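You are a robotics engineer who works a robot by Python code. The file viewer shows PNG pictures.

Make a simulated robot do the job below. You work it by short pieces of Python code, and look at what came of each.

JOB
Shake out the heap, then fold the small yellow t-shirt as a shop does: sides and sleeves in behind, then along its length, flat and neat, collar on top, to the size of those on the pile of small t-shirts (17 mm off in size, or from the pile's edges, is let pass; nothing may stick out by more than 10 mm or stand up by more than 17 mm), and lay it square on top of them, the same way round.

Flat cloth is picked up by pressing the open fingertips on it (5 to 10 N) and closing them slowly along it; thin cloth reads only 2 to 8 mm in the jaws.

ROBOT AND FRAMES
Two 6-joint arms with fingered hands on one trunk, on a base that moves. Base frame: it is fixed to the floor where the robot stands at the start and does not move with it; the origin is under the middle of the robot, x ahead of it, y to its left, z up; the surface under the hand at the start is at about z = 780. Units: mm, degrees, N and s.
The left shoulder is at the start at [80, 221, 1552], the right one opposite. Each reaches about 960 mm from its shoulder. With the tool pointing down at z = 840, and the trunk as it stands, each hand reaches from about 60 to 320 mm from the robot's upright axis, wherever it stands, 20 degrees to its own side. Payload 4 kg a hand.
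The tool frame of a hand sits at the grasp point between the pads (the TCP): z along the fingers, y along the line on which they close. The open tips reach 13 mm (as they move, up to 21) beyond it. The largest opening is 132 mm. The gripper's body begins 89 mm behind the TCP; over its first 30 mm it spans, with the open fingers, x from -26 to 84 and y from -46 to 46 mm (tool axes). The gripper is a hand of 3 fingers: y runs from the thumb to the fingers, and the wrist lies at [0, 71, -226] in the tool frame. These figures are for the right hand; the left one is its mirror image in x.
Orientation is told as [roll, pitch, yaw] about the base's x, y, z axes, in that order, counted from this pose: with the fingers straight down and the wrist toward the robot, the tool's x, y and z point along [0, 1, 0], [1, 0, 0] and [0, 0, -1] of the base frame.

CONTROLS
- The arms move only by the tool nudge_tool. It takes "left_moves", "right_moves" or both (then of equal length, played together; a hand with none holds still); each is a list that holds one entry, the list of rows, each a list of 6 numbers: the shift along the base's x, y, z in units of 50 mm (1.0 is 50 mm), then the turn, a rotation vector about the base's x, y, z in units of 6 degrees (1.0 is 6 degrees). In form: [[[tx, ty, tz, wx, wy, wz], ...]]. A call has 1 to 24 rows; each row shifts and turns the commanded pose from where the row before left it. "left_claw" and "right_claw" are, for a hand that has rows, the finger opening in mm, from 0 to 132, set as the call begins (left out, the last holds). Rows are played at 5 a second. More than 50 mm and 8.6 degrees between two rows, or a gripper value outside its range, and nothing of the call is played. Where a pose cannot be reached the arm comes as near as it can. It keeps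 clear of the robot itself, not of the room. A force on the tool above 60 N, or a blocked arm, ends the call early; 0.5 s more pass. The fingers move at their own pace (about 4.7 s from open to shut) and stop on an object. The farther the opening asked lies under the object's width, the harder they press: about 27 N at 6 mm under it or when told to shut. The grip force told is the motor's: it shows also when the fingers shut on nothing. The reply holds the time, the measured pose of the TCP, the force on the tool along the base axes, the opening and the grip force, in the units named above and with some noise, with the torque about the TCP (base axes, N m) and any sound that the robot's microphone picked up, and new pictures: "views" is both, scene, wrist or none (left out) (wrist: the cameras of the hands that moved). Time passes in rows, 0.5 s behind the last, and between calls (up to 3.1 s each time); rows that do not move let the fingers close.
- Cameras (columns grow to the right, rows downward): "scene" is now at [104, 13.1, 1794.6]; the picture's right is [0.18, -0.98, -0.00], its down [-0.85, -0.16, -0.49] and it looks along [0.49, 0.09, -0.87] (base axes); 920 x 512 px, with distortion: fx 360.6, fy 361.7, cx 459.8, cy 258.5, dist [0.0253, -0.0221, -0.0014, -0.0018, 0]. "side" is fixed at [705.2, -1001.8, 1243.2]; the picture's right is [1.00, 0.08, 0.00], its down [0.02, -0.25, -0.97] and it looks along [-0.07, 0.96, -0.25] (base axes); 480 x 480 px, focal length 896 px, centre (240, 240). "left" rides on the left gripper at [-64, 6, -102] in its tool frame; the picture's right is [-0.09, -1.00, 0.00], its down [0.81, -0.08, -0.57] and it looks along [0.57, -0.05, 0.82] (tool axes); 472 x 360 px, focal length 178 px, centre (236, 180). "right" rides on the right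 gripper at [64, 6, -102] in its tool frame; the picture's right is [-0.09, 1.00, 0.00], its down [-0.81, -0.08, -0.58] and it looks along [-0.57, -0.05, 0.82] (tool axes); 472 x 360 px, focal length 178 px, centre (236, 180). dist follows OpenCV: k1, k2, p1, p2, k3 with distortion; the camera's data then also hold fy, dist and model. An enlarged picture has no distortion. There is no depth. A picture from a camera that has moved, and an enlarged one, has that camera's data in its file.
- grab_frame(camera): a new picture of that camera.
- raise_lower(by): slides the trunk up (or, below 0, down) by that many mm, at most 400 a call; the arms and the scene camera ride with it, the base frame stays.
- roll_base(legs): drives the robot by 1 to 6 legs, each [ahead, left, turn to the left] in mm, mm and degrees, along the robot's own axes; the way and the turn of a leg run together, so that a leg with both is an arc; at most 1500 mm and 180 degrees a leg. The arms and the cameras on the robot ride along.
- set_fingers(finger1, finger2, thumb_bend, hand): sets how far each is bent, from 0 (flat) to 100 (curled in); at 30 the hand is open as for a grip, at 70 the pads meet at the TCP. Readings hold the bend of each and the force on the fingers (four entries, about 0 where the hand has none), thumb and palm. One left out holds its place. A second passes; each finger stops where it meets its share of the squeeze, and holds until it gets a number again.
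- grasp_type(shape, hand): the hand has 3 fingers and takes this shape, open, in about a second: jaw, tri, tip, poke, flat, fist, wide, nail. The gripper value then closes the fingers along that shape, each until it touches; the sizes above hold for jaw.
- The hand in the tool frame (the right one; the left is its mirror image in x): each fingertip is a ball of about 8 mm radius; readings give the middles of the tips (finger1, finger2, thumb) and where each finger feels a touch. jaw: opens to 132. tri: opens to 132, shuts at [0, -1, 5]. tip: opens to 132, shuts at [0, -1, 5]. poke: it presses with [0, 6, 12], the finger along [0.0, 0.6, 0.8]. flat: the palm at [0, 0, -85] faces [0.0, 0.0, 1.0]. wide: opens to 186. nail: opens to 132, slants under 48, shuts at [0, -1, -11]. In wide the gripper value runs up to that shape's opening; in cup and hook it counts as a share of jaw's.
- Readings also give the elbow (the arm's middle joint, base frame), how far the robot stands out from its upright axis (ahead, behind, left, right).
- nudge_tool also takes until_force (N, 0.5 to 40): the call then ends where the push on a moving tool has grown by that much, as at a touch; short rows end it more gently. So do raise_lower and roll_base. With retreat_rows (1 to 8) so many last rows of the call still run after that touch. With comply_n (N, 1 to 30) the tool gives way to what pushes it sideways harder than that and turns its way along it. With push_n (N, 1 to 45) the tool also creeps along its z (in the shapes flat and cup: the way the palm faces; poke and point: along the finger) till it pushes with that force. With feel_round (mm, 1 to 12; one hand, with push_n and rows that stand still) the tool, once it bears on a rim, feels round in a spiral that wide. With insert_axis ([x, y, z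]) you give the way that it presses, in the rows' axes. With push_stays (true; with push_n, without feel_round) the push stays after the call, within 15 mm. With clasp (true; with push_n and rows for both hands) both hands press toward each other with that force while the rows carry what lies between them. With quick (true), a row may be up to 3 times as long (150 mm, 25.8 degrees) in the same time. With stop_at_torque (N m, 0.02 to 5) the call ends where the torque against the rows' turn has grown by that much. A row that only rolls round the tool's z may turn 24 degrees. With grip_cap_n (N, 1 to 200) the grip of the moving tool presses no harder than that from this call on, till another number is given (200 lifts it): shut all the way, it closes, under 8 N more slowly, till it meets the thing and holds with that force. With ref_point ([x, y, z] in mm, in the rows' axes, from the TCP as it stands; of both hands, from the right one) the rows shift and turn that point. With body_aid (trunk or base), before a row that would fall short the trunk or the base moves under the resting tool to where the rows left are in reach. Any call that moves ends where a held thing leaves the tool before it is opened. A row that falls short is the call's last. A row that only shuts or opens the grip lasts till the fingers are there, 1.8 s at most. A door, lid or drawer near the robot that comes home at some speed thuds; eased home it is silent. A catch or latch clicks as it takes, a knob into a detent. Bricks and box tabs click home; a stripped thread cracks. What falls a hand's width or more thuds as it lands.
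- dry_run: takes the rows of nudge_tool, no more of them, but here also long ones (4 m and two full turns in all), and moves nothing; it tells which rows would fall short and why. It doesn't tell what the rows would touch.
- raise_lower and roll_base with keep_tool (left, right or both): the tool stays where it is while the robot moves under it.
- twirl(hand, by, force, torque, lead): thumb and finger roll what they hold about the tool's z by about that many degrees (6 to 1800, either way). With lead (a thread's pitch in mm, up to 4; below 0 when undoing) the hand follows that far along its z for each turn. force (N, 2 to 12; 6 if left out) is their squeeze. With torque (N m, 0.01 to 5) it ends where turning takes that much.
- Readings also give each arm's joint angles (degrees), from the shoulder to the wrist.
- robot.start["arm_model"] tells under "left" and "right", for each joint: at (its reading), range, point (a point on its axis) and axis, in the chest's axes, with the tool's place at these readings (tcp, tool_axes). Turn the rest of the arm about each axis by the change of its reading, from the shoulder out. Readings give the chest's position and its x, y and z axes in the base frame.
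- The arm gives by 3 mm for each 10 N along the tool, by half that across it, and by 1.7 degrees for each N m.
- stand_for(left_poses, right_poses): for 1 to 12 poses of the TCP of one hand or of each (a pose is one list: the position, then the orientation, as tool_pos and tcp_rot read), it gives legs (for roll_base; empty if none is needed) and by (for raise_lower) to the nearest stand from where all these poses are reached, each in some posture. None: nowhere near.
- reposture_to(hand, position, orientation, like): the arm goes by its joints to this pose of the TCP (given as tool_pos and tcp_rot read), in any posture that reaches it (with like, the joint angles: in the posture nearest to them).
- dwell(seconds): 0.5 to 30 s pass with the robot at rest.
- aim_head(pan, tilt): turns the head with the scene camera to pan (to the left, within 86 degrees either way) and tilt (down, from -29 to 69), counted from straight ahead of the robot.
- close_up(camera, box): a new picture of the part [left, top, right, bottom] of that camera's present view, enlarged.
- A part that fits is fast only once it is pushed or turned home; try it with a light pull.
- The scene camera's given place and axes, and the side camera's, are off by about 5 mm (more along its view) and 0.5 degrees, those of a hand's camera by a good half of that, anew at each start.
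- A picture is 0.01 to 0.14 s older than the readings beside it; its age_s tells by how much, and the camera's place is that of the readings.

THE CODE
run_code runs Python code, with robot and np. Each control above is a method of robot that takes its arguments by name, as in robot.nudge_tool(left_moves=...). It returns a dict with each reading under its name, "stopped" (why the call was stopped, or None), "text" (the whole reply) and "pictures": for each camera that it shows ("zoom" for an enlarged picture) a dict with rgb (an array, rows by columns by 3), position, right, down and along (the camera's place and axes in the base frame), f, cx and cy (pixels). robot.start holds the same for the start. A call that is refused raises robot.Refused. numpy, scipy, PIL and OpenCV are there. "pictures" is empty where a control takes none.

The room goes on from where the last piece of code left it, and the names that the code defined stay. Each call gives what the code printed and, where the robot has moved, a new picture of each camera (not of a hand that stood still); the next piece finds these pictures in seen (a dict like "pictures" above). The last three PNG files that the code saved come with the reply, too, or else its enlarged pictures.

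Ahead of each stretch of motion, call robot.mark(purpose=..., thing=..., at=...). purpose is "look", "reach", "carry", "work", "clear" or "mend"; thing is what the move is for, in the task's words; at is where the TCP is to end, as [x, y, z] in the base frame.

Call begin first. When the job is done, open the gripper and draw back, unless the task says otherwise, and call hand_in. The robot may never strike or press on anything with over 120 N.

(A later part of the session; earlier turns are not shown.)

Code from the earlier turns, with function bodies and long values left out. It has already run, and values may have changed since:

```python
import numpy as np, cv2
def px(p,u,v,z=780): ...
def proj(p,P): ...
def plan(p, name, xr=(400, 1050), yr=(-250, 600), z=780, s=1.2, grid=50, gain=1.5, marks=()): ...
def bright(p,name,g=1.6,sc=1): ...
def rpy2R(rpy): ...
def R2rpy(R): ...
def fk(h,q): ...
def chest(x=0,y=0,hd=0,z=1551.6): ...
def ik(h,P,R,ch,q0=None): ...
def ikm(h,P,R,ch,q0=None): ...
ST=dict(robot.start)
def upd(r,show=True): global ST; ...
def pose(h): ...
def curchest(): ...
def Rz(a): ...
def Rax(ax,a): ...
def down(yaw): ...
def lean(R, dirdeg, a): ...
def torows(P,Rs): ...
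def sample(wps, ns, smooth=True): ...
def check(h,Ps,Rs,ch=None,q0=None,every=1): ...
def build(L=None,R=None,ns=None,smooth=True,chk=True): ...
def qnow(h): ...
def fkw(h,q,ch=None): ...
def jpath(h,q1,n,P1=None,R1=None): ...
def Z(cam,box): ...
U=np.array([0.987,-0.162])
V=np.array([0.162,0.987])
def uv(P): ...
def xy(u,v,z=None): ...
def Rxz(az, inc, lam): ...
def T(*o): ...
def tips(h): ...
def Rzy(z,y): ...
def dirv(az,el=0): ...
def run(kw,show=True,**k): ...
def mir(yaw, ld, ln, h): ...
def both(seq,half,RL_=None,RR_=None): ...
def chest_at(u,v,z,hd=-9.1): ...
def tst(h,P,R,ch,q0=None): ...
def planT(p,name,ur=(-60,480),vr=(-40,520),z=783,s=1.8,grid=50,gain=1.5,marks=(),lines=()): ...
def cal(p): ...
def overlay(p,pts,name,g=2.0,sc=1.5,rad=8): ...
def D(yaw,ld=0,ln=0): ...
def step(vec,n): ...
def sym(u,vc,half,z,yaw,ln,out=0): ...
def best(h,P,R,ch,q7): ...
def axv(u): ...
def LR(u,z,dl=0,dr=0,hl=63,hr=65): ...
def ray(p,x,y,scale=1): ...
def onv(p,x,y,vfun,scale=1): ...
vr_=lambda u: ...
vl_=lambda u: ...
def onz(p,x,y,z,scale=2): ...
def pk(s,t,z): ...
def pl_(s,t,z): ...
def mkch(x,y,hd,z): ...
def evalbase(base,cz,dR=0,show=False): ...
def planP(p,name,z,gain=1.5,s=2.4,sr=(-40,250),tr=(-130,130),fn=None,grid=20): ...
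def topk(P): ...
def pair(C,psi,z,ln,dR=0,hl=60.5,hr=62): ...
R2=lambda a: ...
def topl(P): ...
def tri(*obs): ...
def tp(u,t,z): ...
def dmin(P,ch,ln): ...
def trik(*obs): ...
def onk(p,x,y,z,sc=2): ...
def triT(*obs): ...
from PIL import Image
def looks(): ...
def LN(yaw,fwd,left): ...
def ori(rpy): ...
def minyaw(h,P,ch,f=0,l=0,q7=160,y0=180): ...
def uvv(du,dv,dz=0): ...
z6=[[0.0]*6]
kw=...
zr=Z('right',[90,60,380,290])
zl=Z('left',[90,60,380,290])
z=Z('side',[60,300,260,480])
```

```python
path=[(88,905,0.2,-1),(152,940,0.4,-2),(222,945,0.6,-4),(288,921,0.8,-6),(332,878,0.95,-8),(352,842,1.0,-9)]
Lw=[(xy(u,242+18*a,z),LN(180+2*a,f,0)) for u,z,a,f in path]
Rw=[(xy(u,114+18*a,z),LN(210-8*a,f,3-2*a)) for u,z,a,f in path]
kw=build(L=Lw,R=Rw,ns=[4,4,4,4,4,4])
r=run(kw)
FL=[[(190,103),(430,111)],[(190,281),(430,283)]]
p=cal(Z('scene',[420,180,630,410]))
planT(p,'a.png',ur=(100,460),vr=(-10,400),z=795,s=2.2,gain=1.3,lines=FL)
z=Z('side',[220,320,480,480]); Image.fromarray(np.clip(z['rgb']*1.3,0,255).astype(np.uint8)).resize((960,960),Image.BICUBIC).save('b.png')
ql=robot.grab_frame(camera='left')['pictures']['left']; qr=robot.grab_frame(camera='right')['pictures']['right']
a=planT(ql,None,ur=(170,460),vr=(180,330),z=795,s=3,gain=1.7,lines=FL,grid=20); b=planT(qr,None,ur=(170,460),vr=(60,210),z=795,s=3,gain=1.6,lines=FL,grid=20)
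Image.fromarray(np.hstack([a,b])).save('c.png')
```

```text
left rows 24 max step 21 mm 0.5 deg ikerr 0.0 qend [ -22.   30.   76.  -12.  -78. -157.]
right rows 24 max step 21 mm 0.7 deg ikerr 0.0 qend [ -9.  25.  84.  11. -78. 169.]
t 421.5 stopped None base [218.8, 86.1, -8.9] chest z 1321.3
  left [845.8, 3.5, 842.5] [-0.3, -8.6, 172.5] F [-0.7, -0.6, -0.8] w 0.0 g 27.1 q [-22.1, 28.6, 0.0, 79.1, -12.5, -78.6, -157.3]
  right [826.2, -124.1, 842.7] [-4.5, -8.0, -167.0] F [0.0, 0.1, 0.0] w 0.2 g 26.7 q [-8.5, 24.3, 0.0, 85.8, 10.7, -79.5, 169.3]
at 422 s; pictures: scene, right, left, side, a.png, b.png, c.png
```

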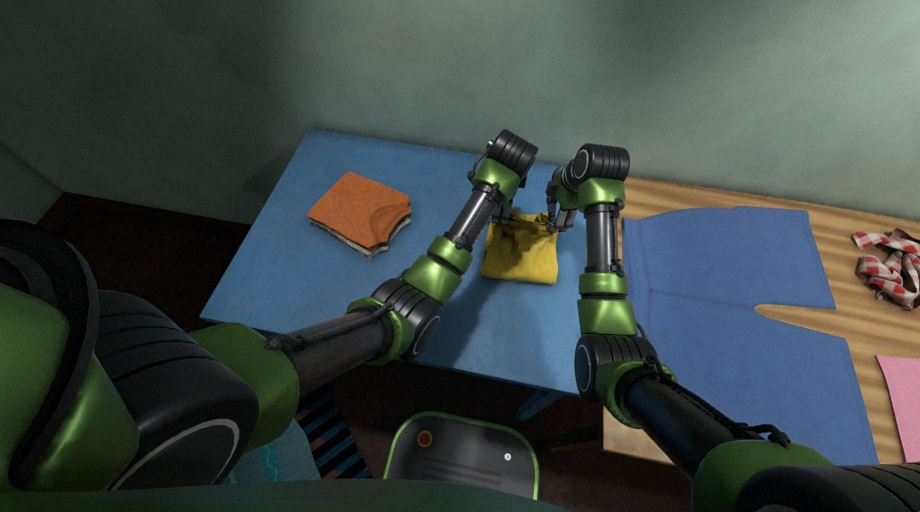

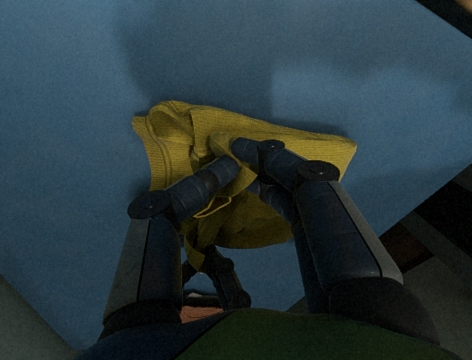

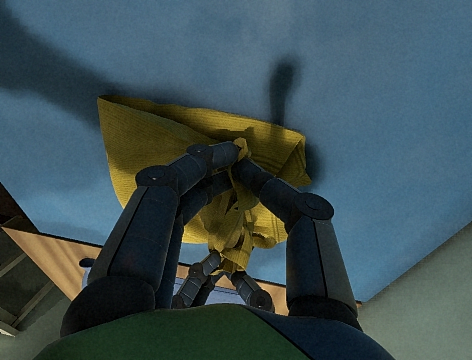

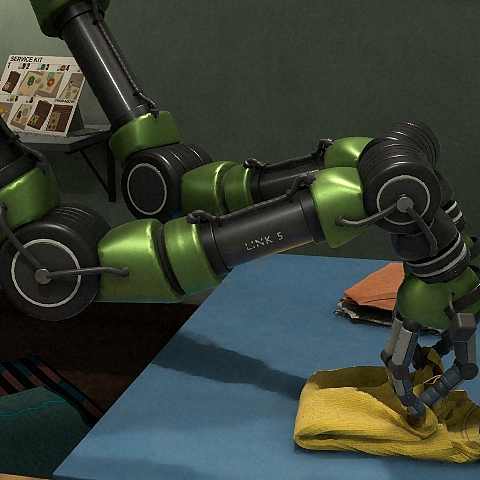

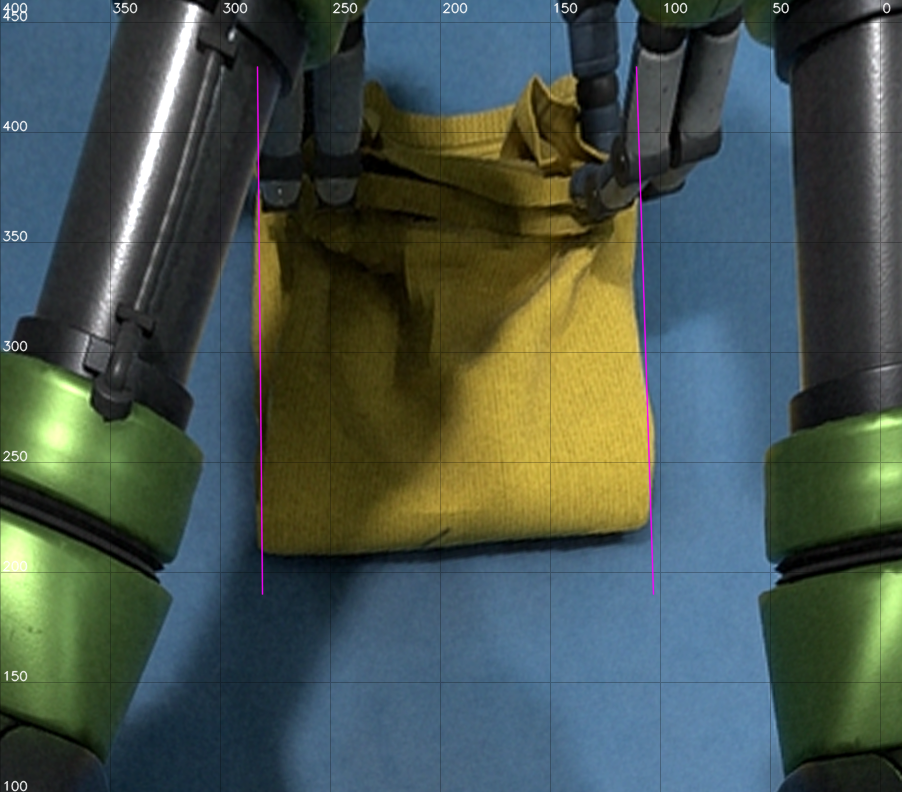

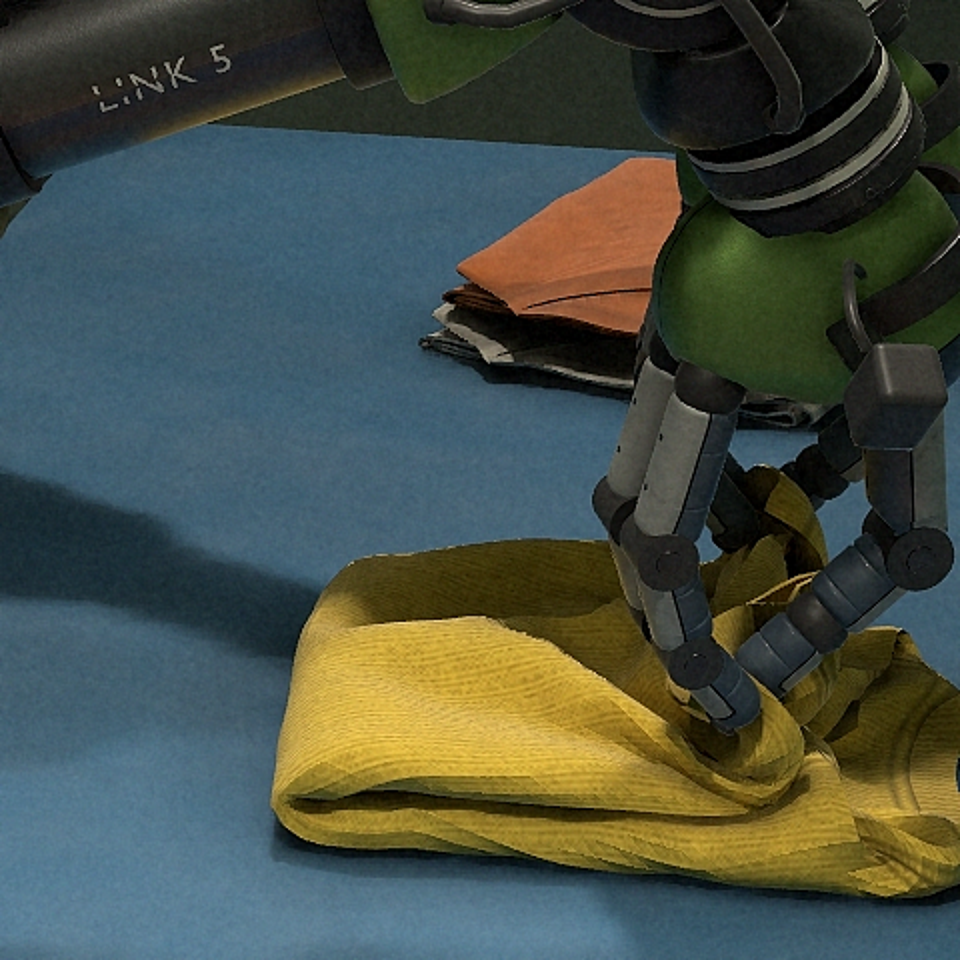

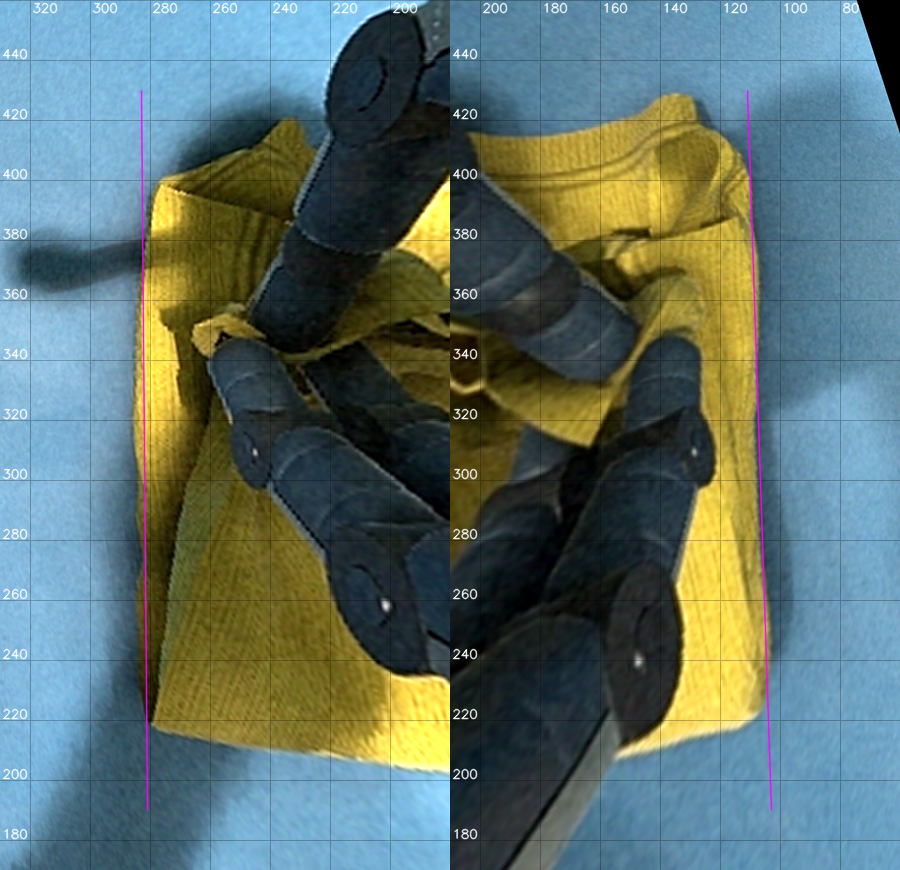

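```python
zs=Z('side',[270,350,390,470]); zc=cal(Z('scene',[470,235,570,295]))
zl=Z('left',[70,70,190,200]); zr=Z('right',[280,100,390,220])
def sv(z,n,g=1.4,k=2): 
    im=np.clip(z['rgb']*g,0,255).astype(np.uint8); im=Image.fromarray(im).resize((int(im.shape[1]*k),int(im.shape[0]*k)),Image.BICUBIC); 
    if n: im.save(n)
    return np.array(im)
sv(zs,'a.png'); sv(zc,'b.png',k=1.5); Image.fromarray(np.hstack([sv(zl,None,1.8,1.5),sv(zr,None,1.8,1.5)])).save('c.png')
```

```text
at 422 s; pictures: a.png, b.png, c.png
```

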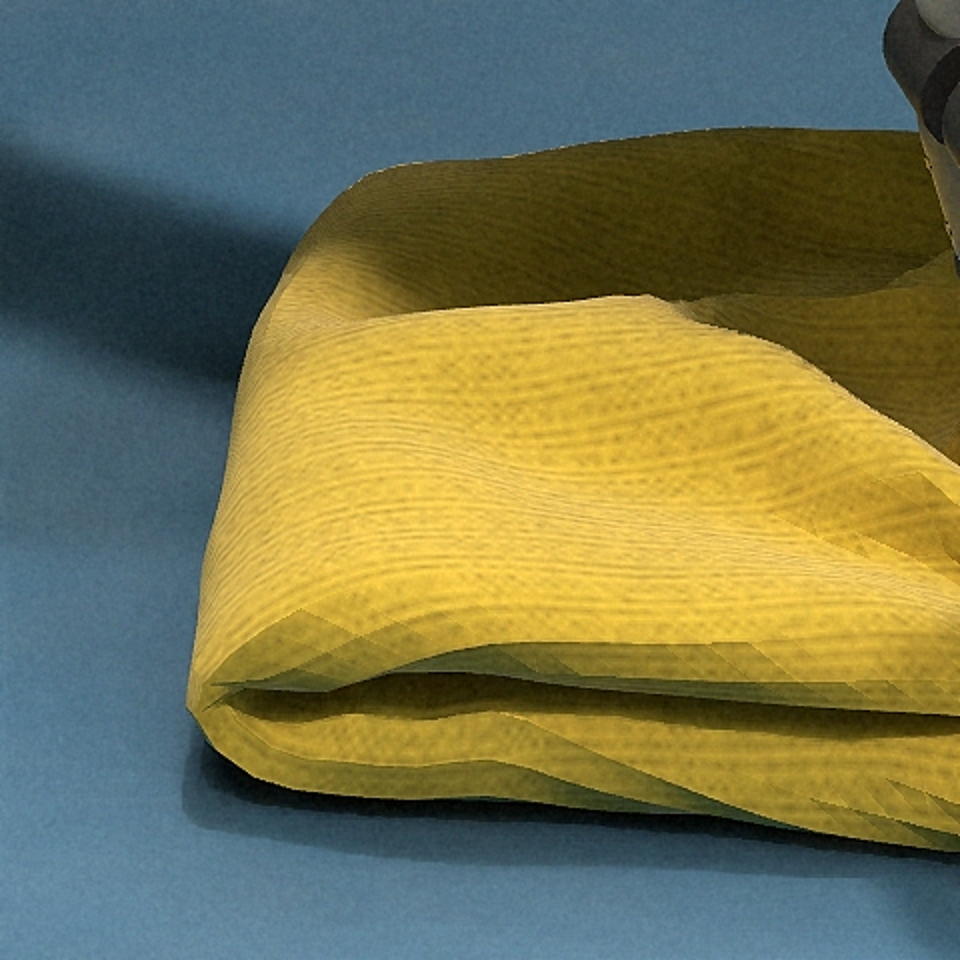

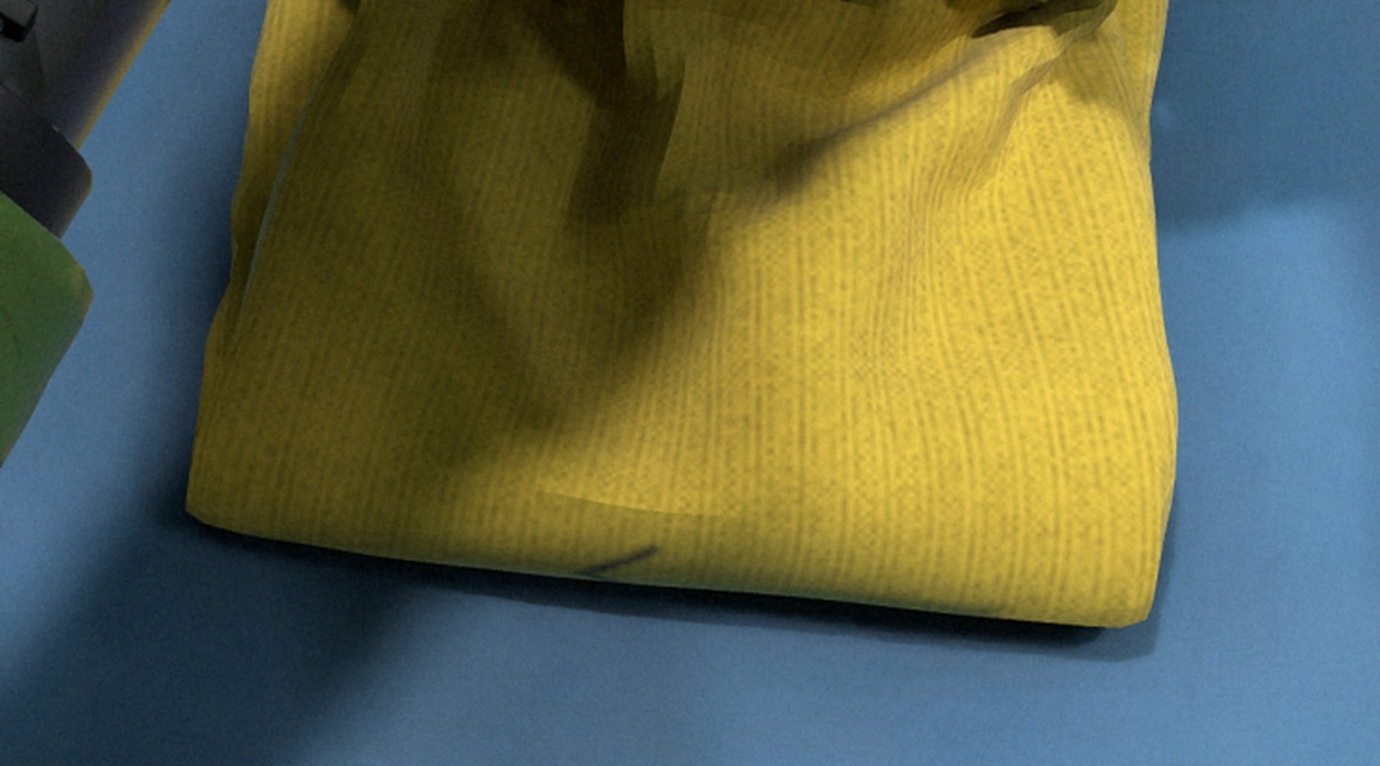

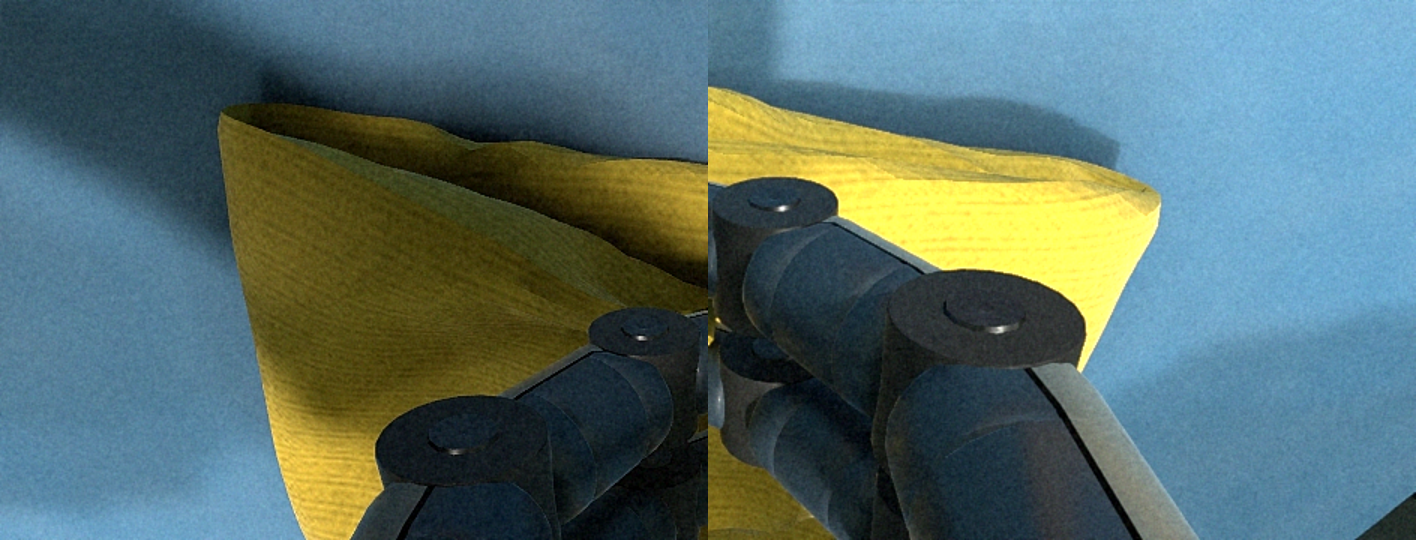

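```python
print('R corner',triT((zs,188,705,2),(zc,1146,618,1.5),(zr,1159-708,200,1.5)),triT((zs,188,705,2),(zc,1146,618,1.5)))
print('L corner',triT((zc,187,510,1.5),(zl,220,113,1.5)))
print('top mid',onv(zs,480,305,lambda u:165,2),'top left',onv(zs,740,127,lambda u:265,2))
```

```text
R corner (array([222.9, 106.7, 796.3]), [1.0, 1.4, 0.6]) (array([222.7, 106.3, 796.8]), [1.1, 1.1])
L corner (array([213.8, 280. , 790.1]), [2.2, 2.2])
top mid [253.5 165.  832.8] top left [279.1 265.  821.4]
at 422 s; pictures: none, as the robot has not moved
```

```python
robot.mark(purpose='mend',thing='lengthwise fold of the yellow t-shirt',at=[float(x) for x in xy(170,250,915)])
path=[(305,895,0.85,-7),(235,922,0.62,-5),(165,915,0.42,-3)]
Lw=[(xy(u,242+18*a,z),LN(180+2*a,f,0)) for u,z,a,f in path]
Rw=[(xy(u-4,114+18*a,z),LN(210-8*a,f,3-2*a)) for u,z,a,f in path]
r=run(build(L=Lw,R=Rw,ns=[4,4,4]))
p=cal(Z('scene',[420,180,630,410]))
planT(p,'a.png',ur=(100,460),vr=(-10,400),z=790,s=2.2,gain=1.3,lines=FL)
sv(Z('side',[180,260,480,480]),'b.png',1.3);
```

```text
left rows 12 max step 20 mm 0.5 deg ikerr 0.0 qend [ -35.    7.  122.  -21.  -98. -153.]
right rows 12 max step 20 mm 0.7 deg ikerr 0.0 qend [-11.  -1. 132.  12. -94. 171.]
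t 424.5 stopped None base [218.8, 86.1, -8.9] chest z 1321.3
  left [660.7, 23.6, 914.7] [-0.4, -3.4, 171.6] F [-0.3, -0.9, -0.9] w 0.0 g 26.9 q [-35.3, 7.5, 0.0, 122.4, -21.0, -98.4, -153.2]
  right [636.2, -102.1, 914.9] [-3.2, -1.8, -162.6] F [0.4, 0.4, -0.7] w 0.2 g 27.1 q [-11.2, -1.3, 0.0, 132.6, 11.8, -94.5, 170.8]
at 425 s; pictures: scene, right, left, side, a.png, b.png
```

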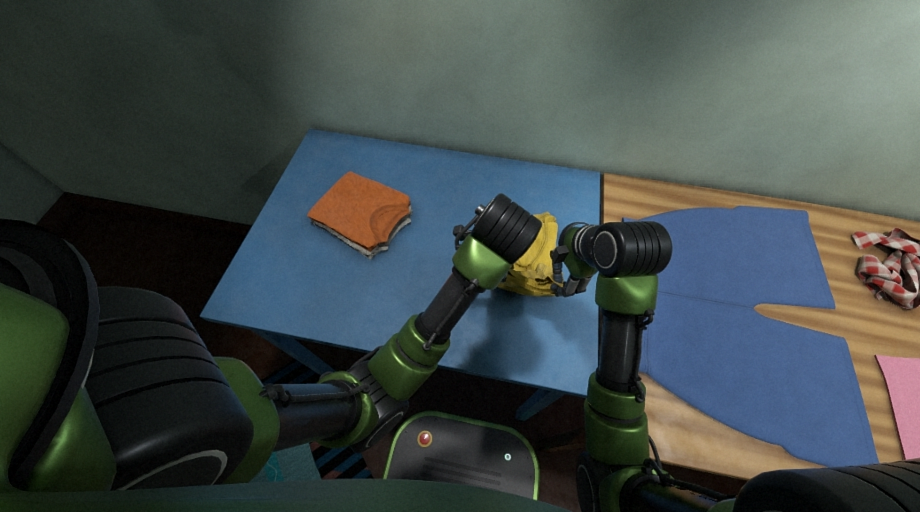

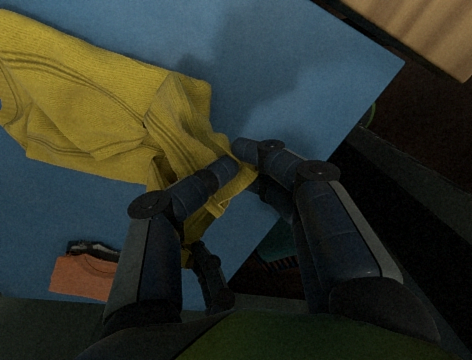

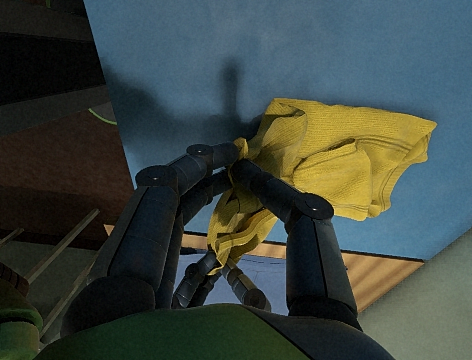

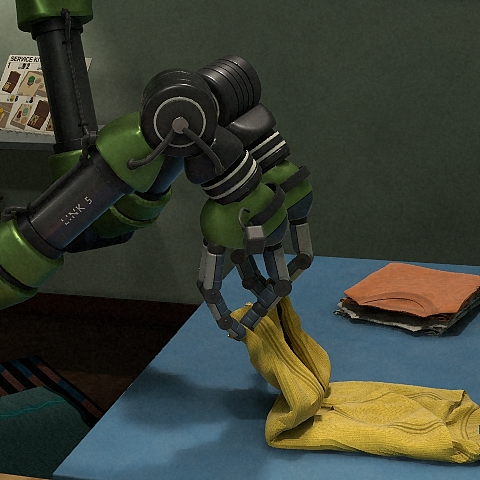

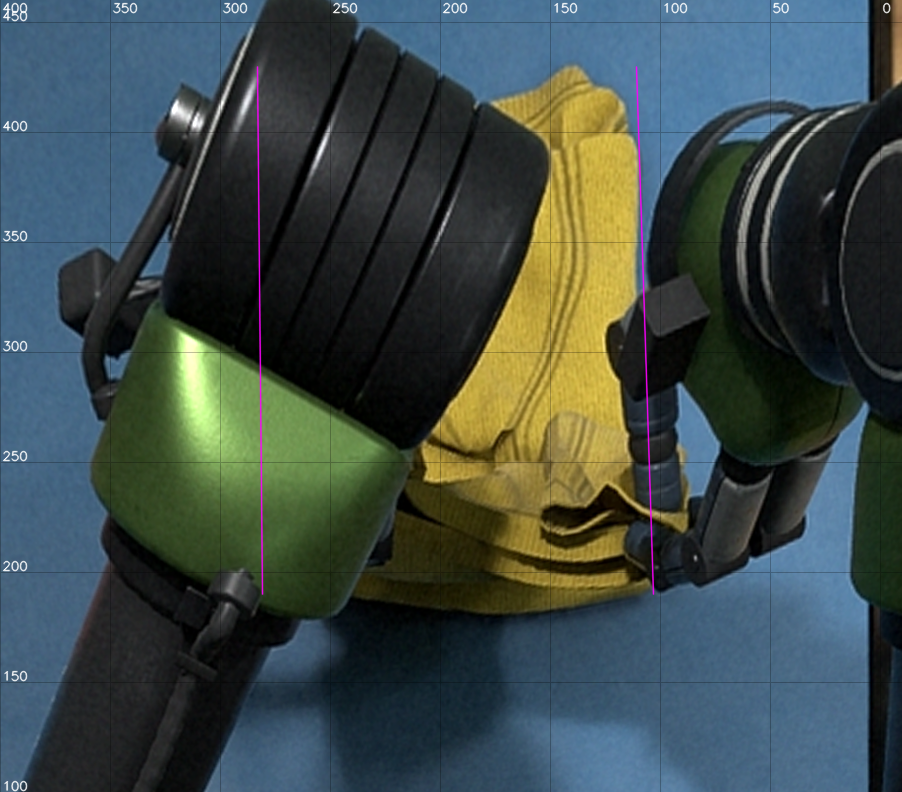

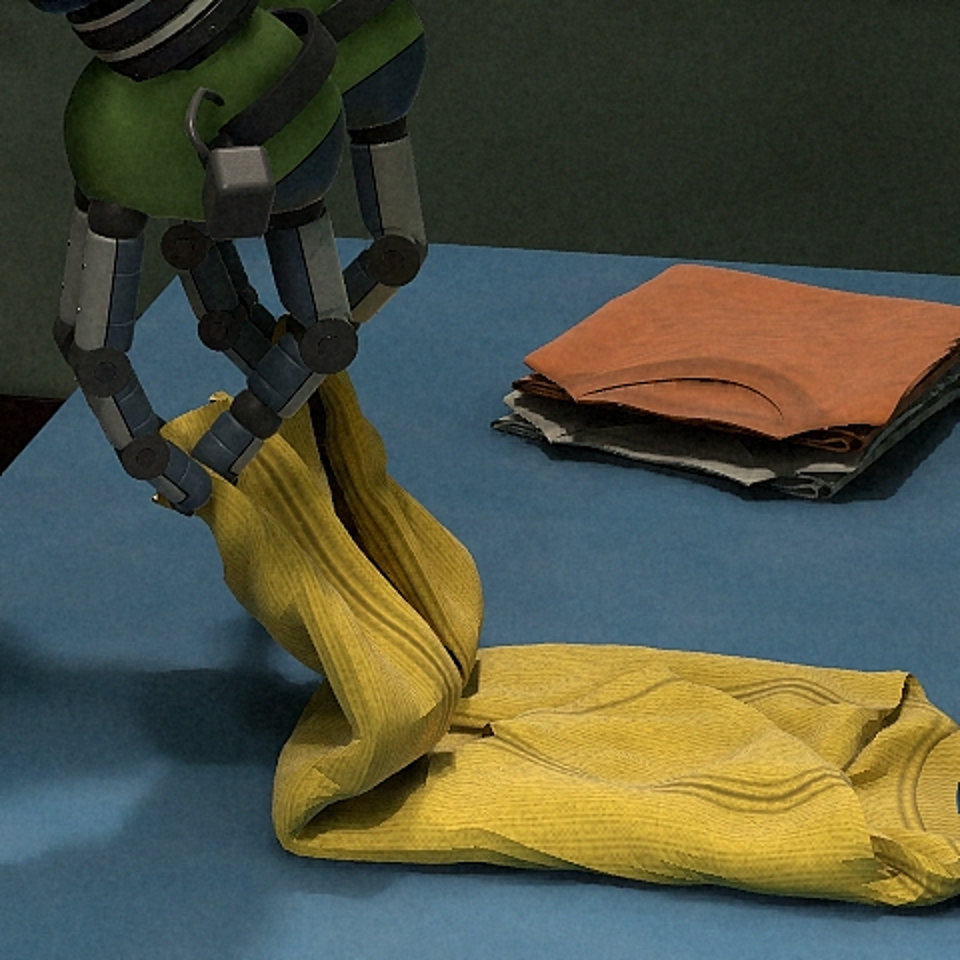

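```python
robot.mark(purpose='work',thing='lengthwise fold of the yellow t-shirt',at=[float(x) for x in xy(345,262,838)])
path=[(225,0,926,0.62,-5),(288,-6,902,0.87,-8),(326,-12,866,1.0,-10),(342,-16,842,1.05,-12)]
Lw=[(xy(u,242+19*a,z),LN(180+2*a,f,0)) for u,d,z,a,f in path]
Rw=[(xy(u+d,114+17*a,z),LN(210-8*a,f,3-2*a)) for u,d,z,a,f in path]
r=run(build(L=Lw,R=Rw,ns=[4,4,4,3]))
def look2(z=795):
    p=cal(Z('scene',[420,180,630,330]))
    planT(p,'a.png',ur=(140,460),vr=(30,360),z=z,s=2.8,gain=1.4,lines=FL,grid=20)
    sv(Z('side',[250,320,480,480]),'b.png',1.3)
    ql=robot.grab_frame(camera='left')['pictures']['left']; qr=robot.grab_frame(camera='right')['pictures']['right']
    a=planT(ql,None,ur=(170,460),vr=(180,330),z=z,s=3,gain=1.7,lines=FL,grid=20); b=planT(qr,None,ur=(170,460),vr=(60,210),z=z,s=3,gain=1.6,lines=FL,grid=20)
    Image.fromarray(np.hstack([a,b])).save('c.png'); return p
p=look2()
```

```text
left rows 15 max step 18 mm 0.8 deg ikerr 0.0 qend [ -21.   30.   76.  -11.  -81. -158.]
right rows 15 max step 17 mm 0.9 deg ikerr 0.0 qend [ -9.  23.  87.  10. -83. 171.]
t 428.3 stopped None base [218.8, 86.1, -8.9] chest z 1321.3
  left [836.5, 5.8, 842.3] [0.0, -11.7, 172.8] F [-0.9, -0.4, -0.6] w 0.0 g 26.5 q [-21.8, 29.0, 0.0, 78.7, -11.0, -81.4, -157.4]
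  right [799.4, -119.9, 841.7] [-5.2, -10.8, -167.2] F [-0.3, 0.1, 0.2] w 0.2 g 27.2 q [-8.9, 22.0, 0.0, 89.5, 10.2, -83.5, 170.8]
at 428 s; pictures: scene, right, left, side, a.png, b.png, c.png
```

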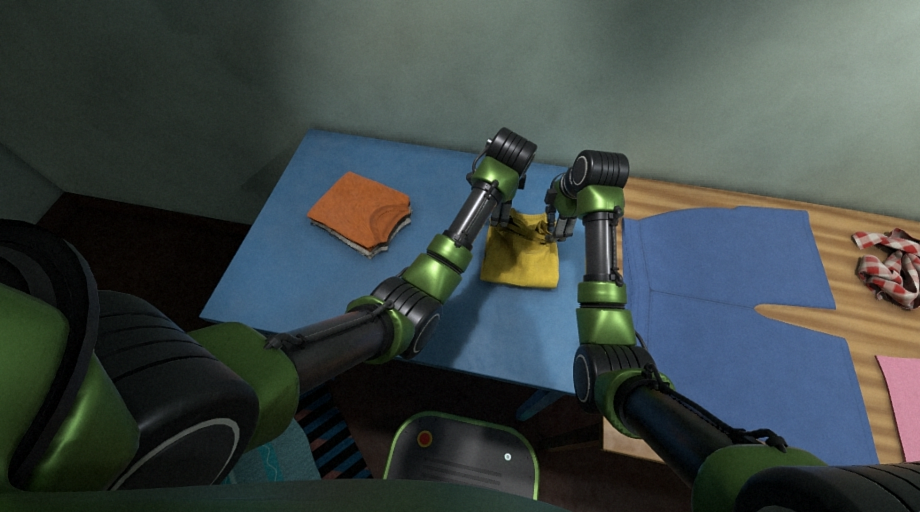

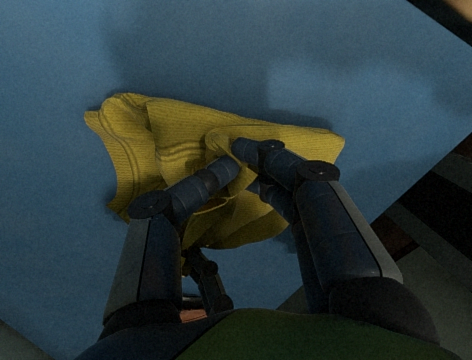

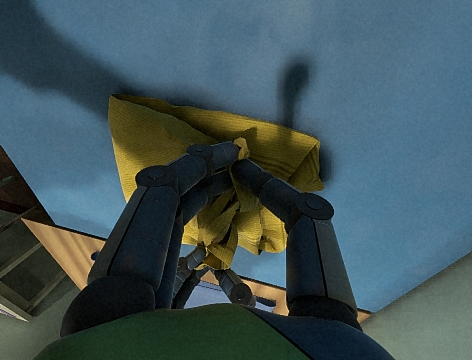

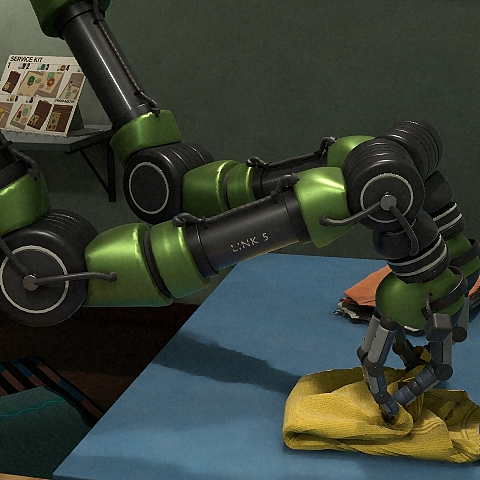

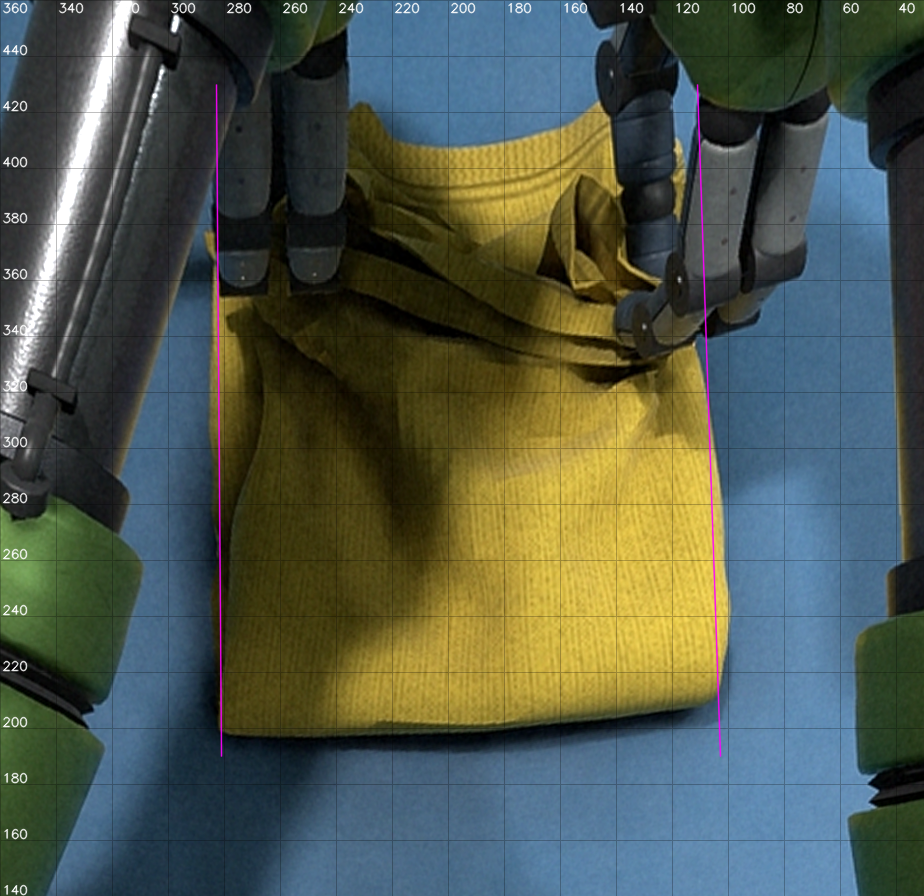

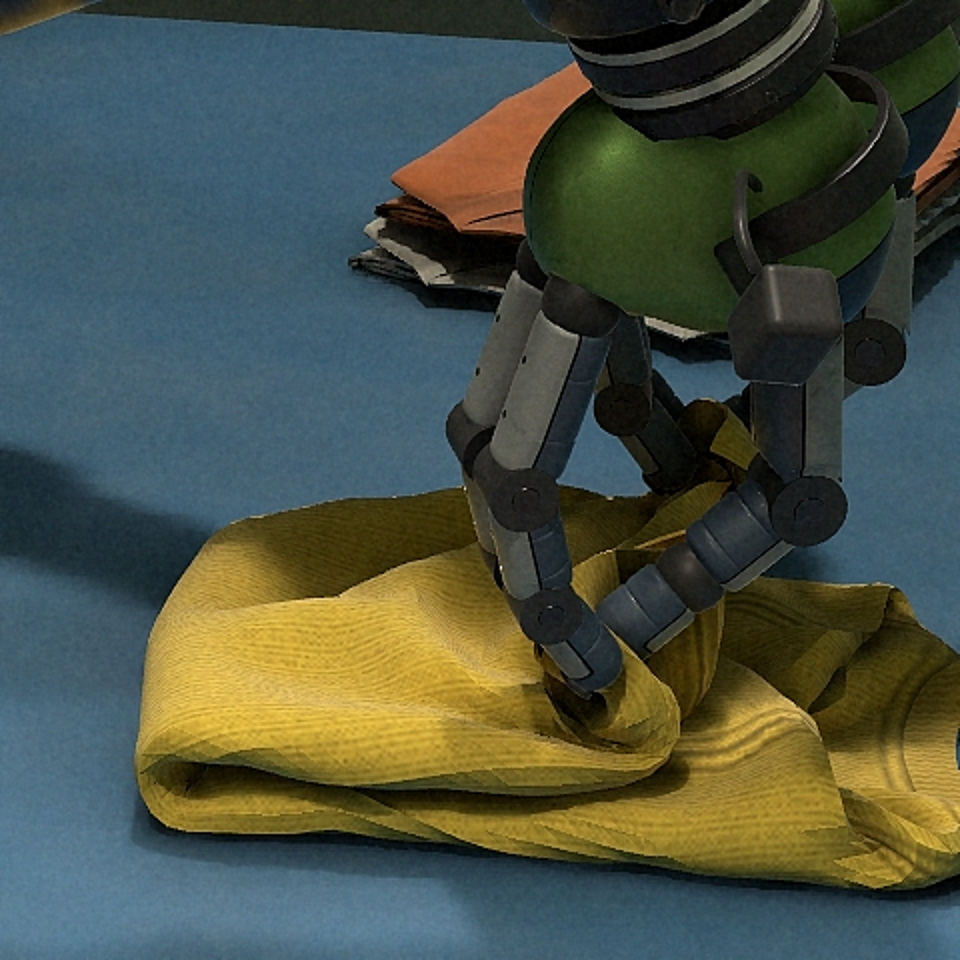

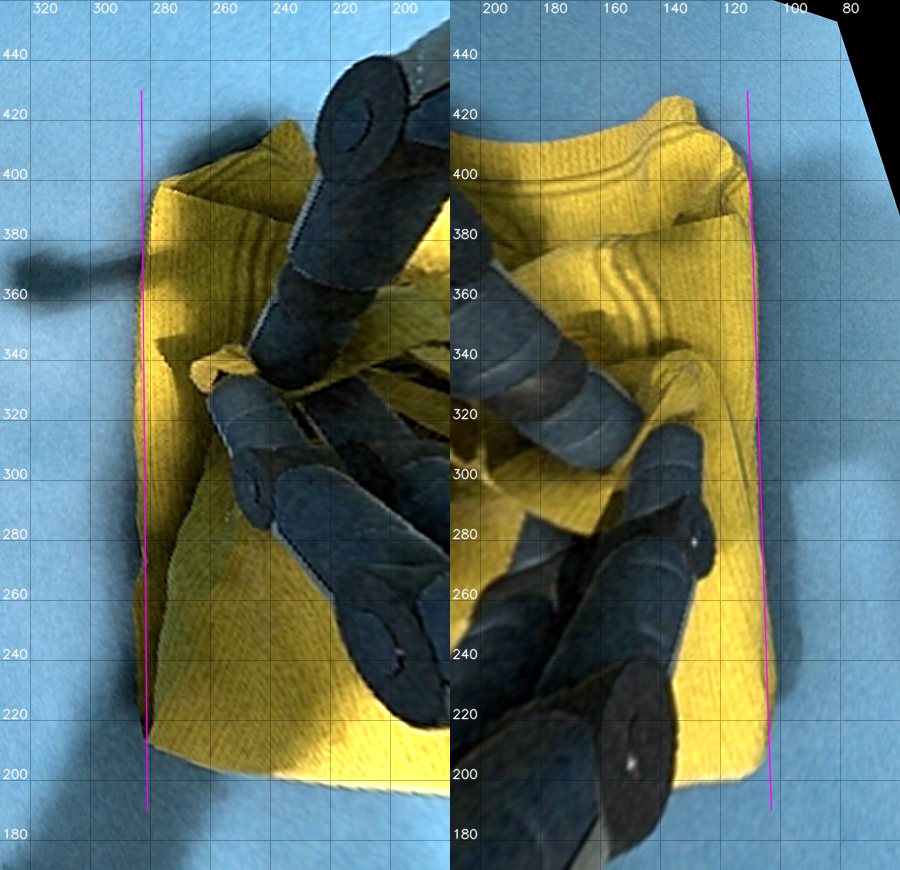

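```python
r=run(build(L=[(xy(360,266,838),LN(182,-12,0))],R=[(xy(334,132,838),LN(202,-12,1))],ns=[4]))
p=look2()
```

```text
left rows 4 max step 5 mm 0.1 deg ikerr 0.0 qend [ -21.   32.   72.  -11.  -78. -158.]
right rows 4 max step 2 mm 0.1 deg ikerr 0.0 qend [ -9.  24.  86.  11. -82. 170.]
t 429.7 stopped None base [218.8, 86.1, -8.9] chest z 1321.3
  left [855.3, 8.3, 837.5] [-0.6, -12.2, 172.9] F [-1.6, -0.9, -0.7] w 0.0 g 26.9 q [-20.7, 31.8, 0.0, 73.3, -11.0, -79.3, -158.1]
  right [808.4, -120.2, 838.0] [-5.7, -10.7, -166.6] F [-0.2, 0.6, -0.1] w 0.2 g 26.4 q [-8.6, 23.2, 0.0, 86.9, 11.0, -82.3, 170.0]
at 432 s; pictures: scene, right, left, side, a.png, b.png, c.png
```

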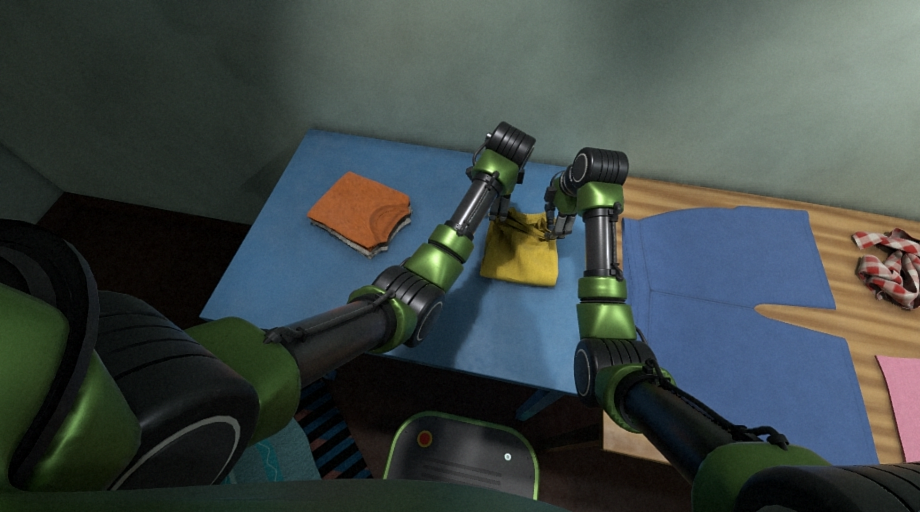

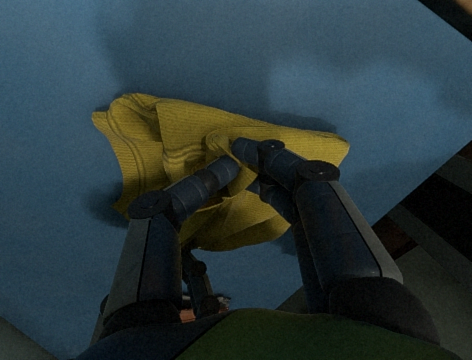

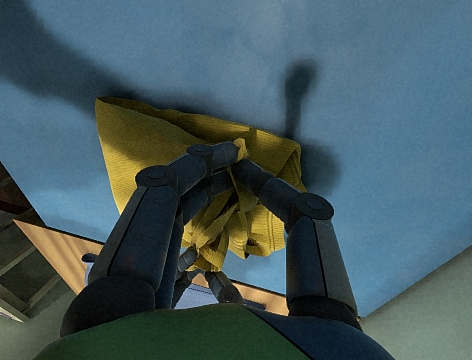

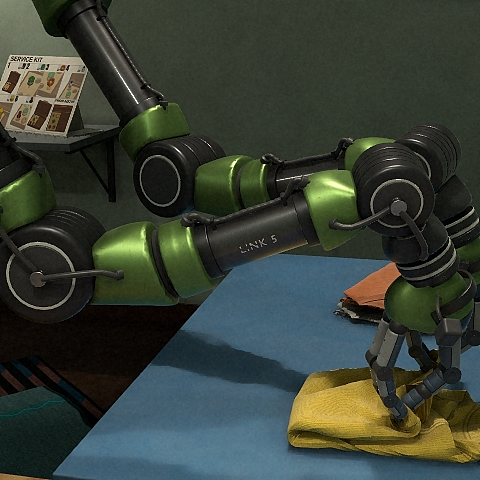

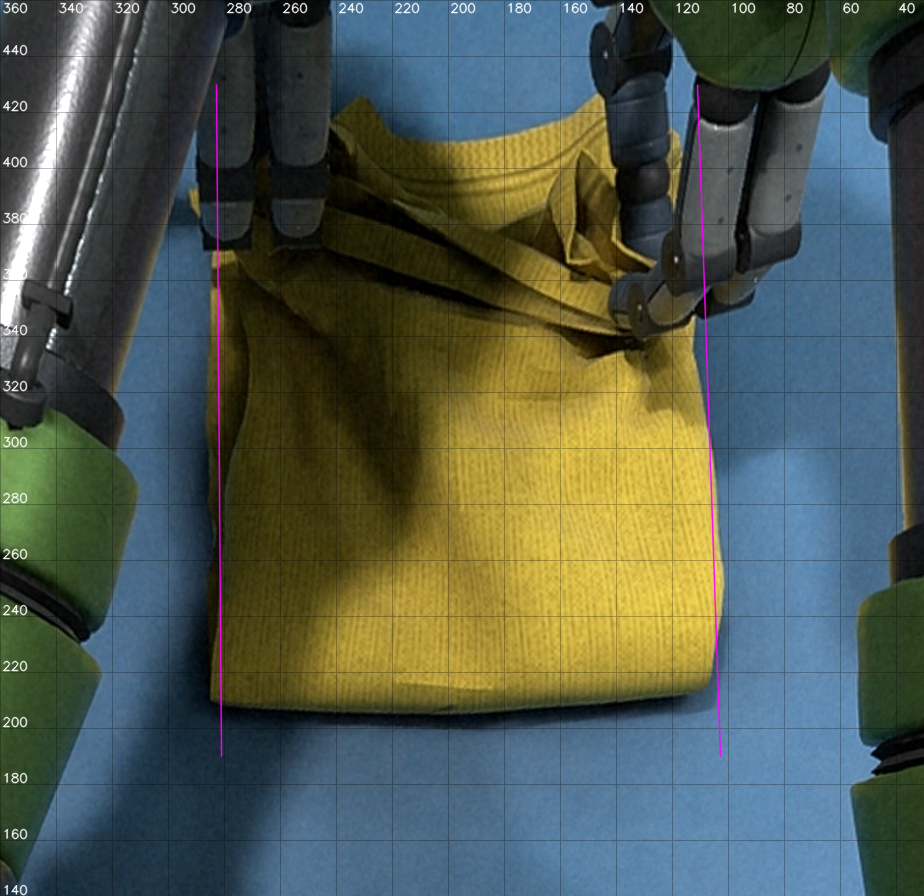

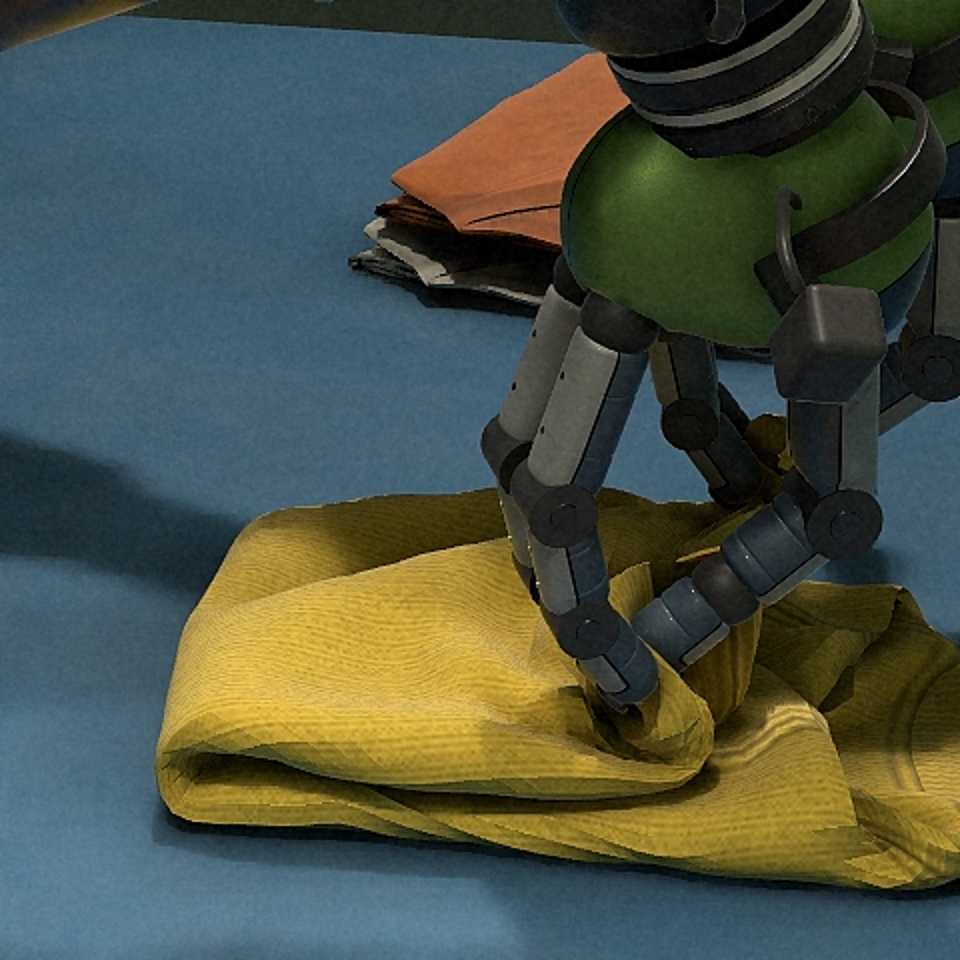

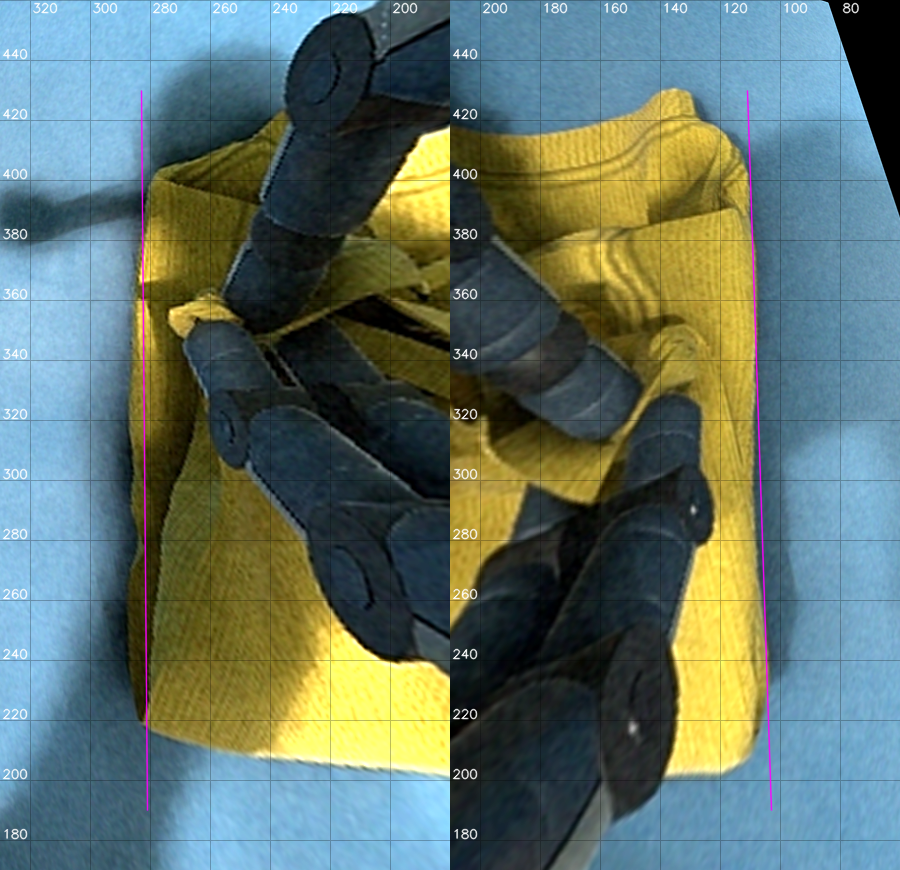

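```python
kw=build(L=[(xy(362,266,831),LN(182,-9,0)),(xy(366,267,827),LN(182,-2,0)),(xy(398,268,820),LN(182,11,0)),(xy(432,268,818),LN(182,13,0))],
         R=[(xy(337,132,832),LN(202,-9,1)),(xy(345,132,828),LN(202,-2,1)),(xy(388,132,820),LN(201,11,3)),(xy(432,132,818),LN(200,13,4))],ns=[3,3,5,5])
r=run(kw,left_claw=28,right_claw=28)
p=look2()
```

```text
left rows 16 max step 8 mm 2.6 deg ikerr 0.0 qend [ -21.   27.   72.  -23.  -51. -150.]
right rows 16 max step 10 mm 2.6 deg ikerr 0.0 qend [ -8.  22.  79.  12. -49. 164.]
t 436.7 stopped None base [218.8, 86.1, -8.9] chest z 1321.3
  left [927.4, -2.0, 818.1] [0.6, 12.8, 172.9] F [-0.5, 0.5, -0.5] w 27.5 g 0.0 q [-21.4, 26.7, 0.0, 73.1, -23.2, -51.4, -150.2]
  right [905.4, -135.9, 818.8] [0.8, 13.2, -169.3] F [0.2, -0.1, -0.3] w 28.1 g 0.0 q [-7.9, 21.8, 0.0, 80.7, 11.4, -50.2, 165.0]
at 437 s; pictures: scene, right, left, side, a.png, b.png, c.png
```

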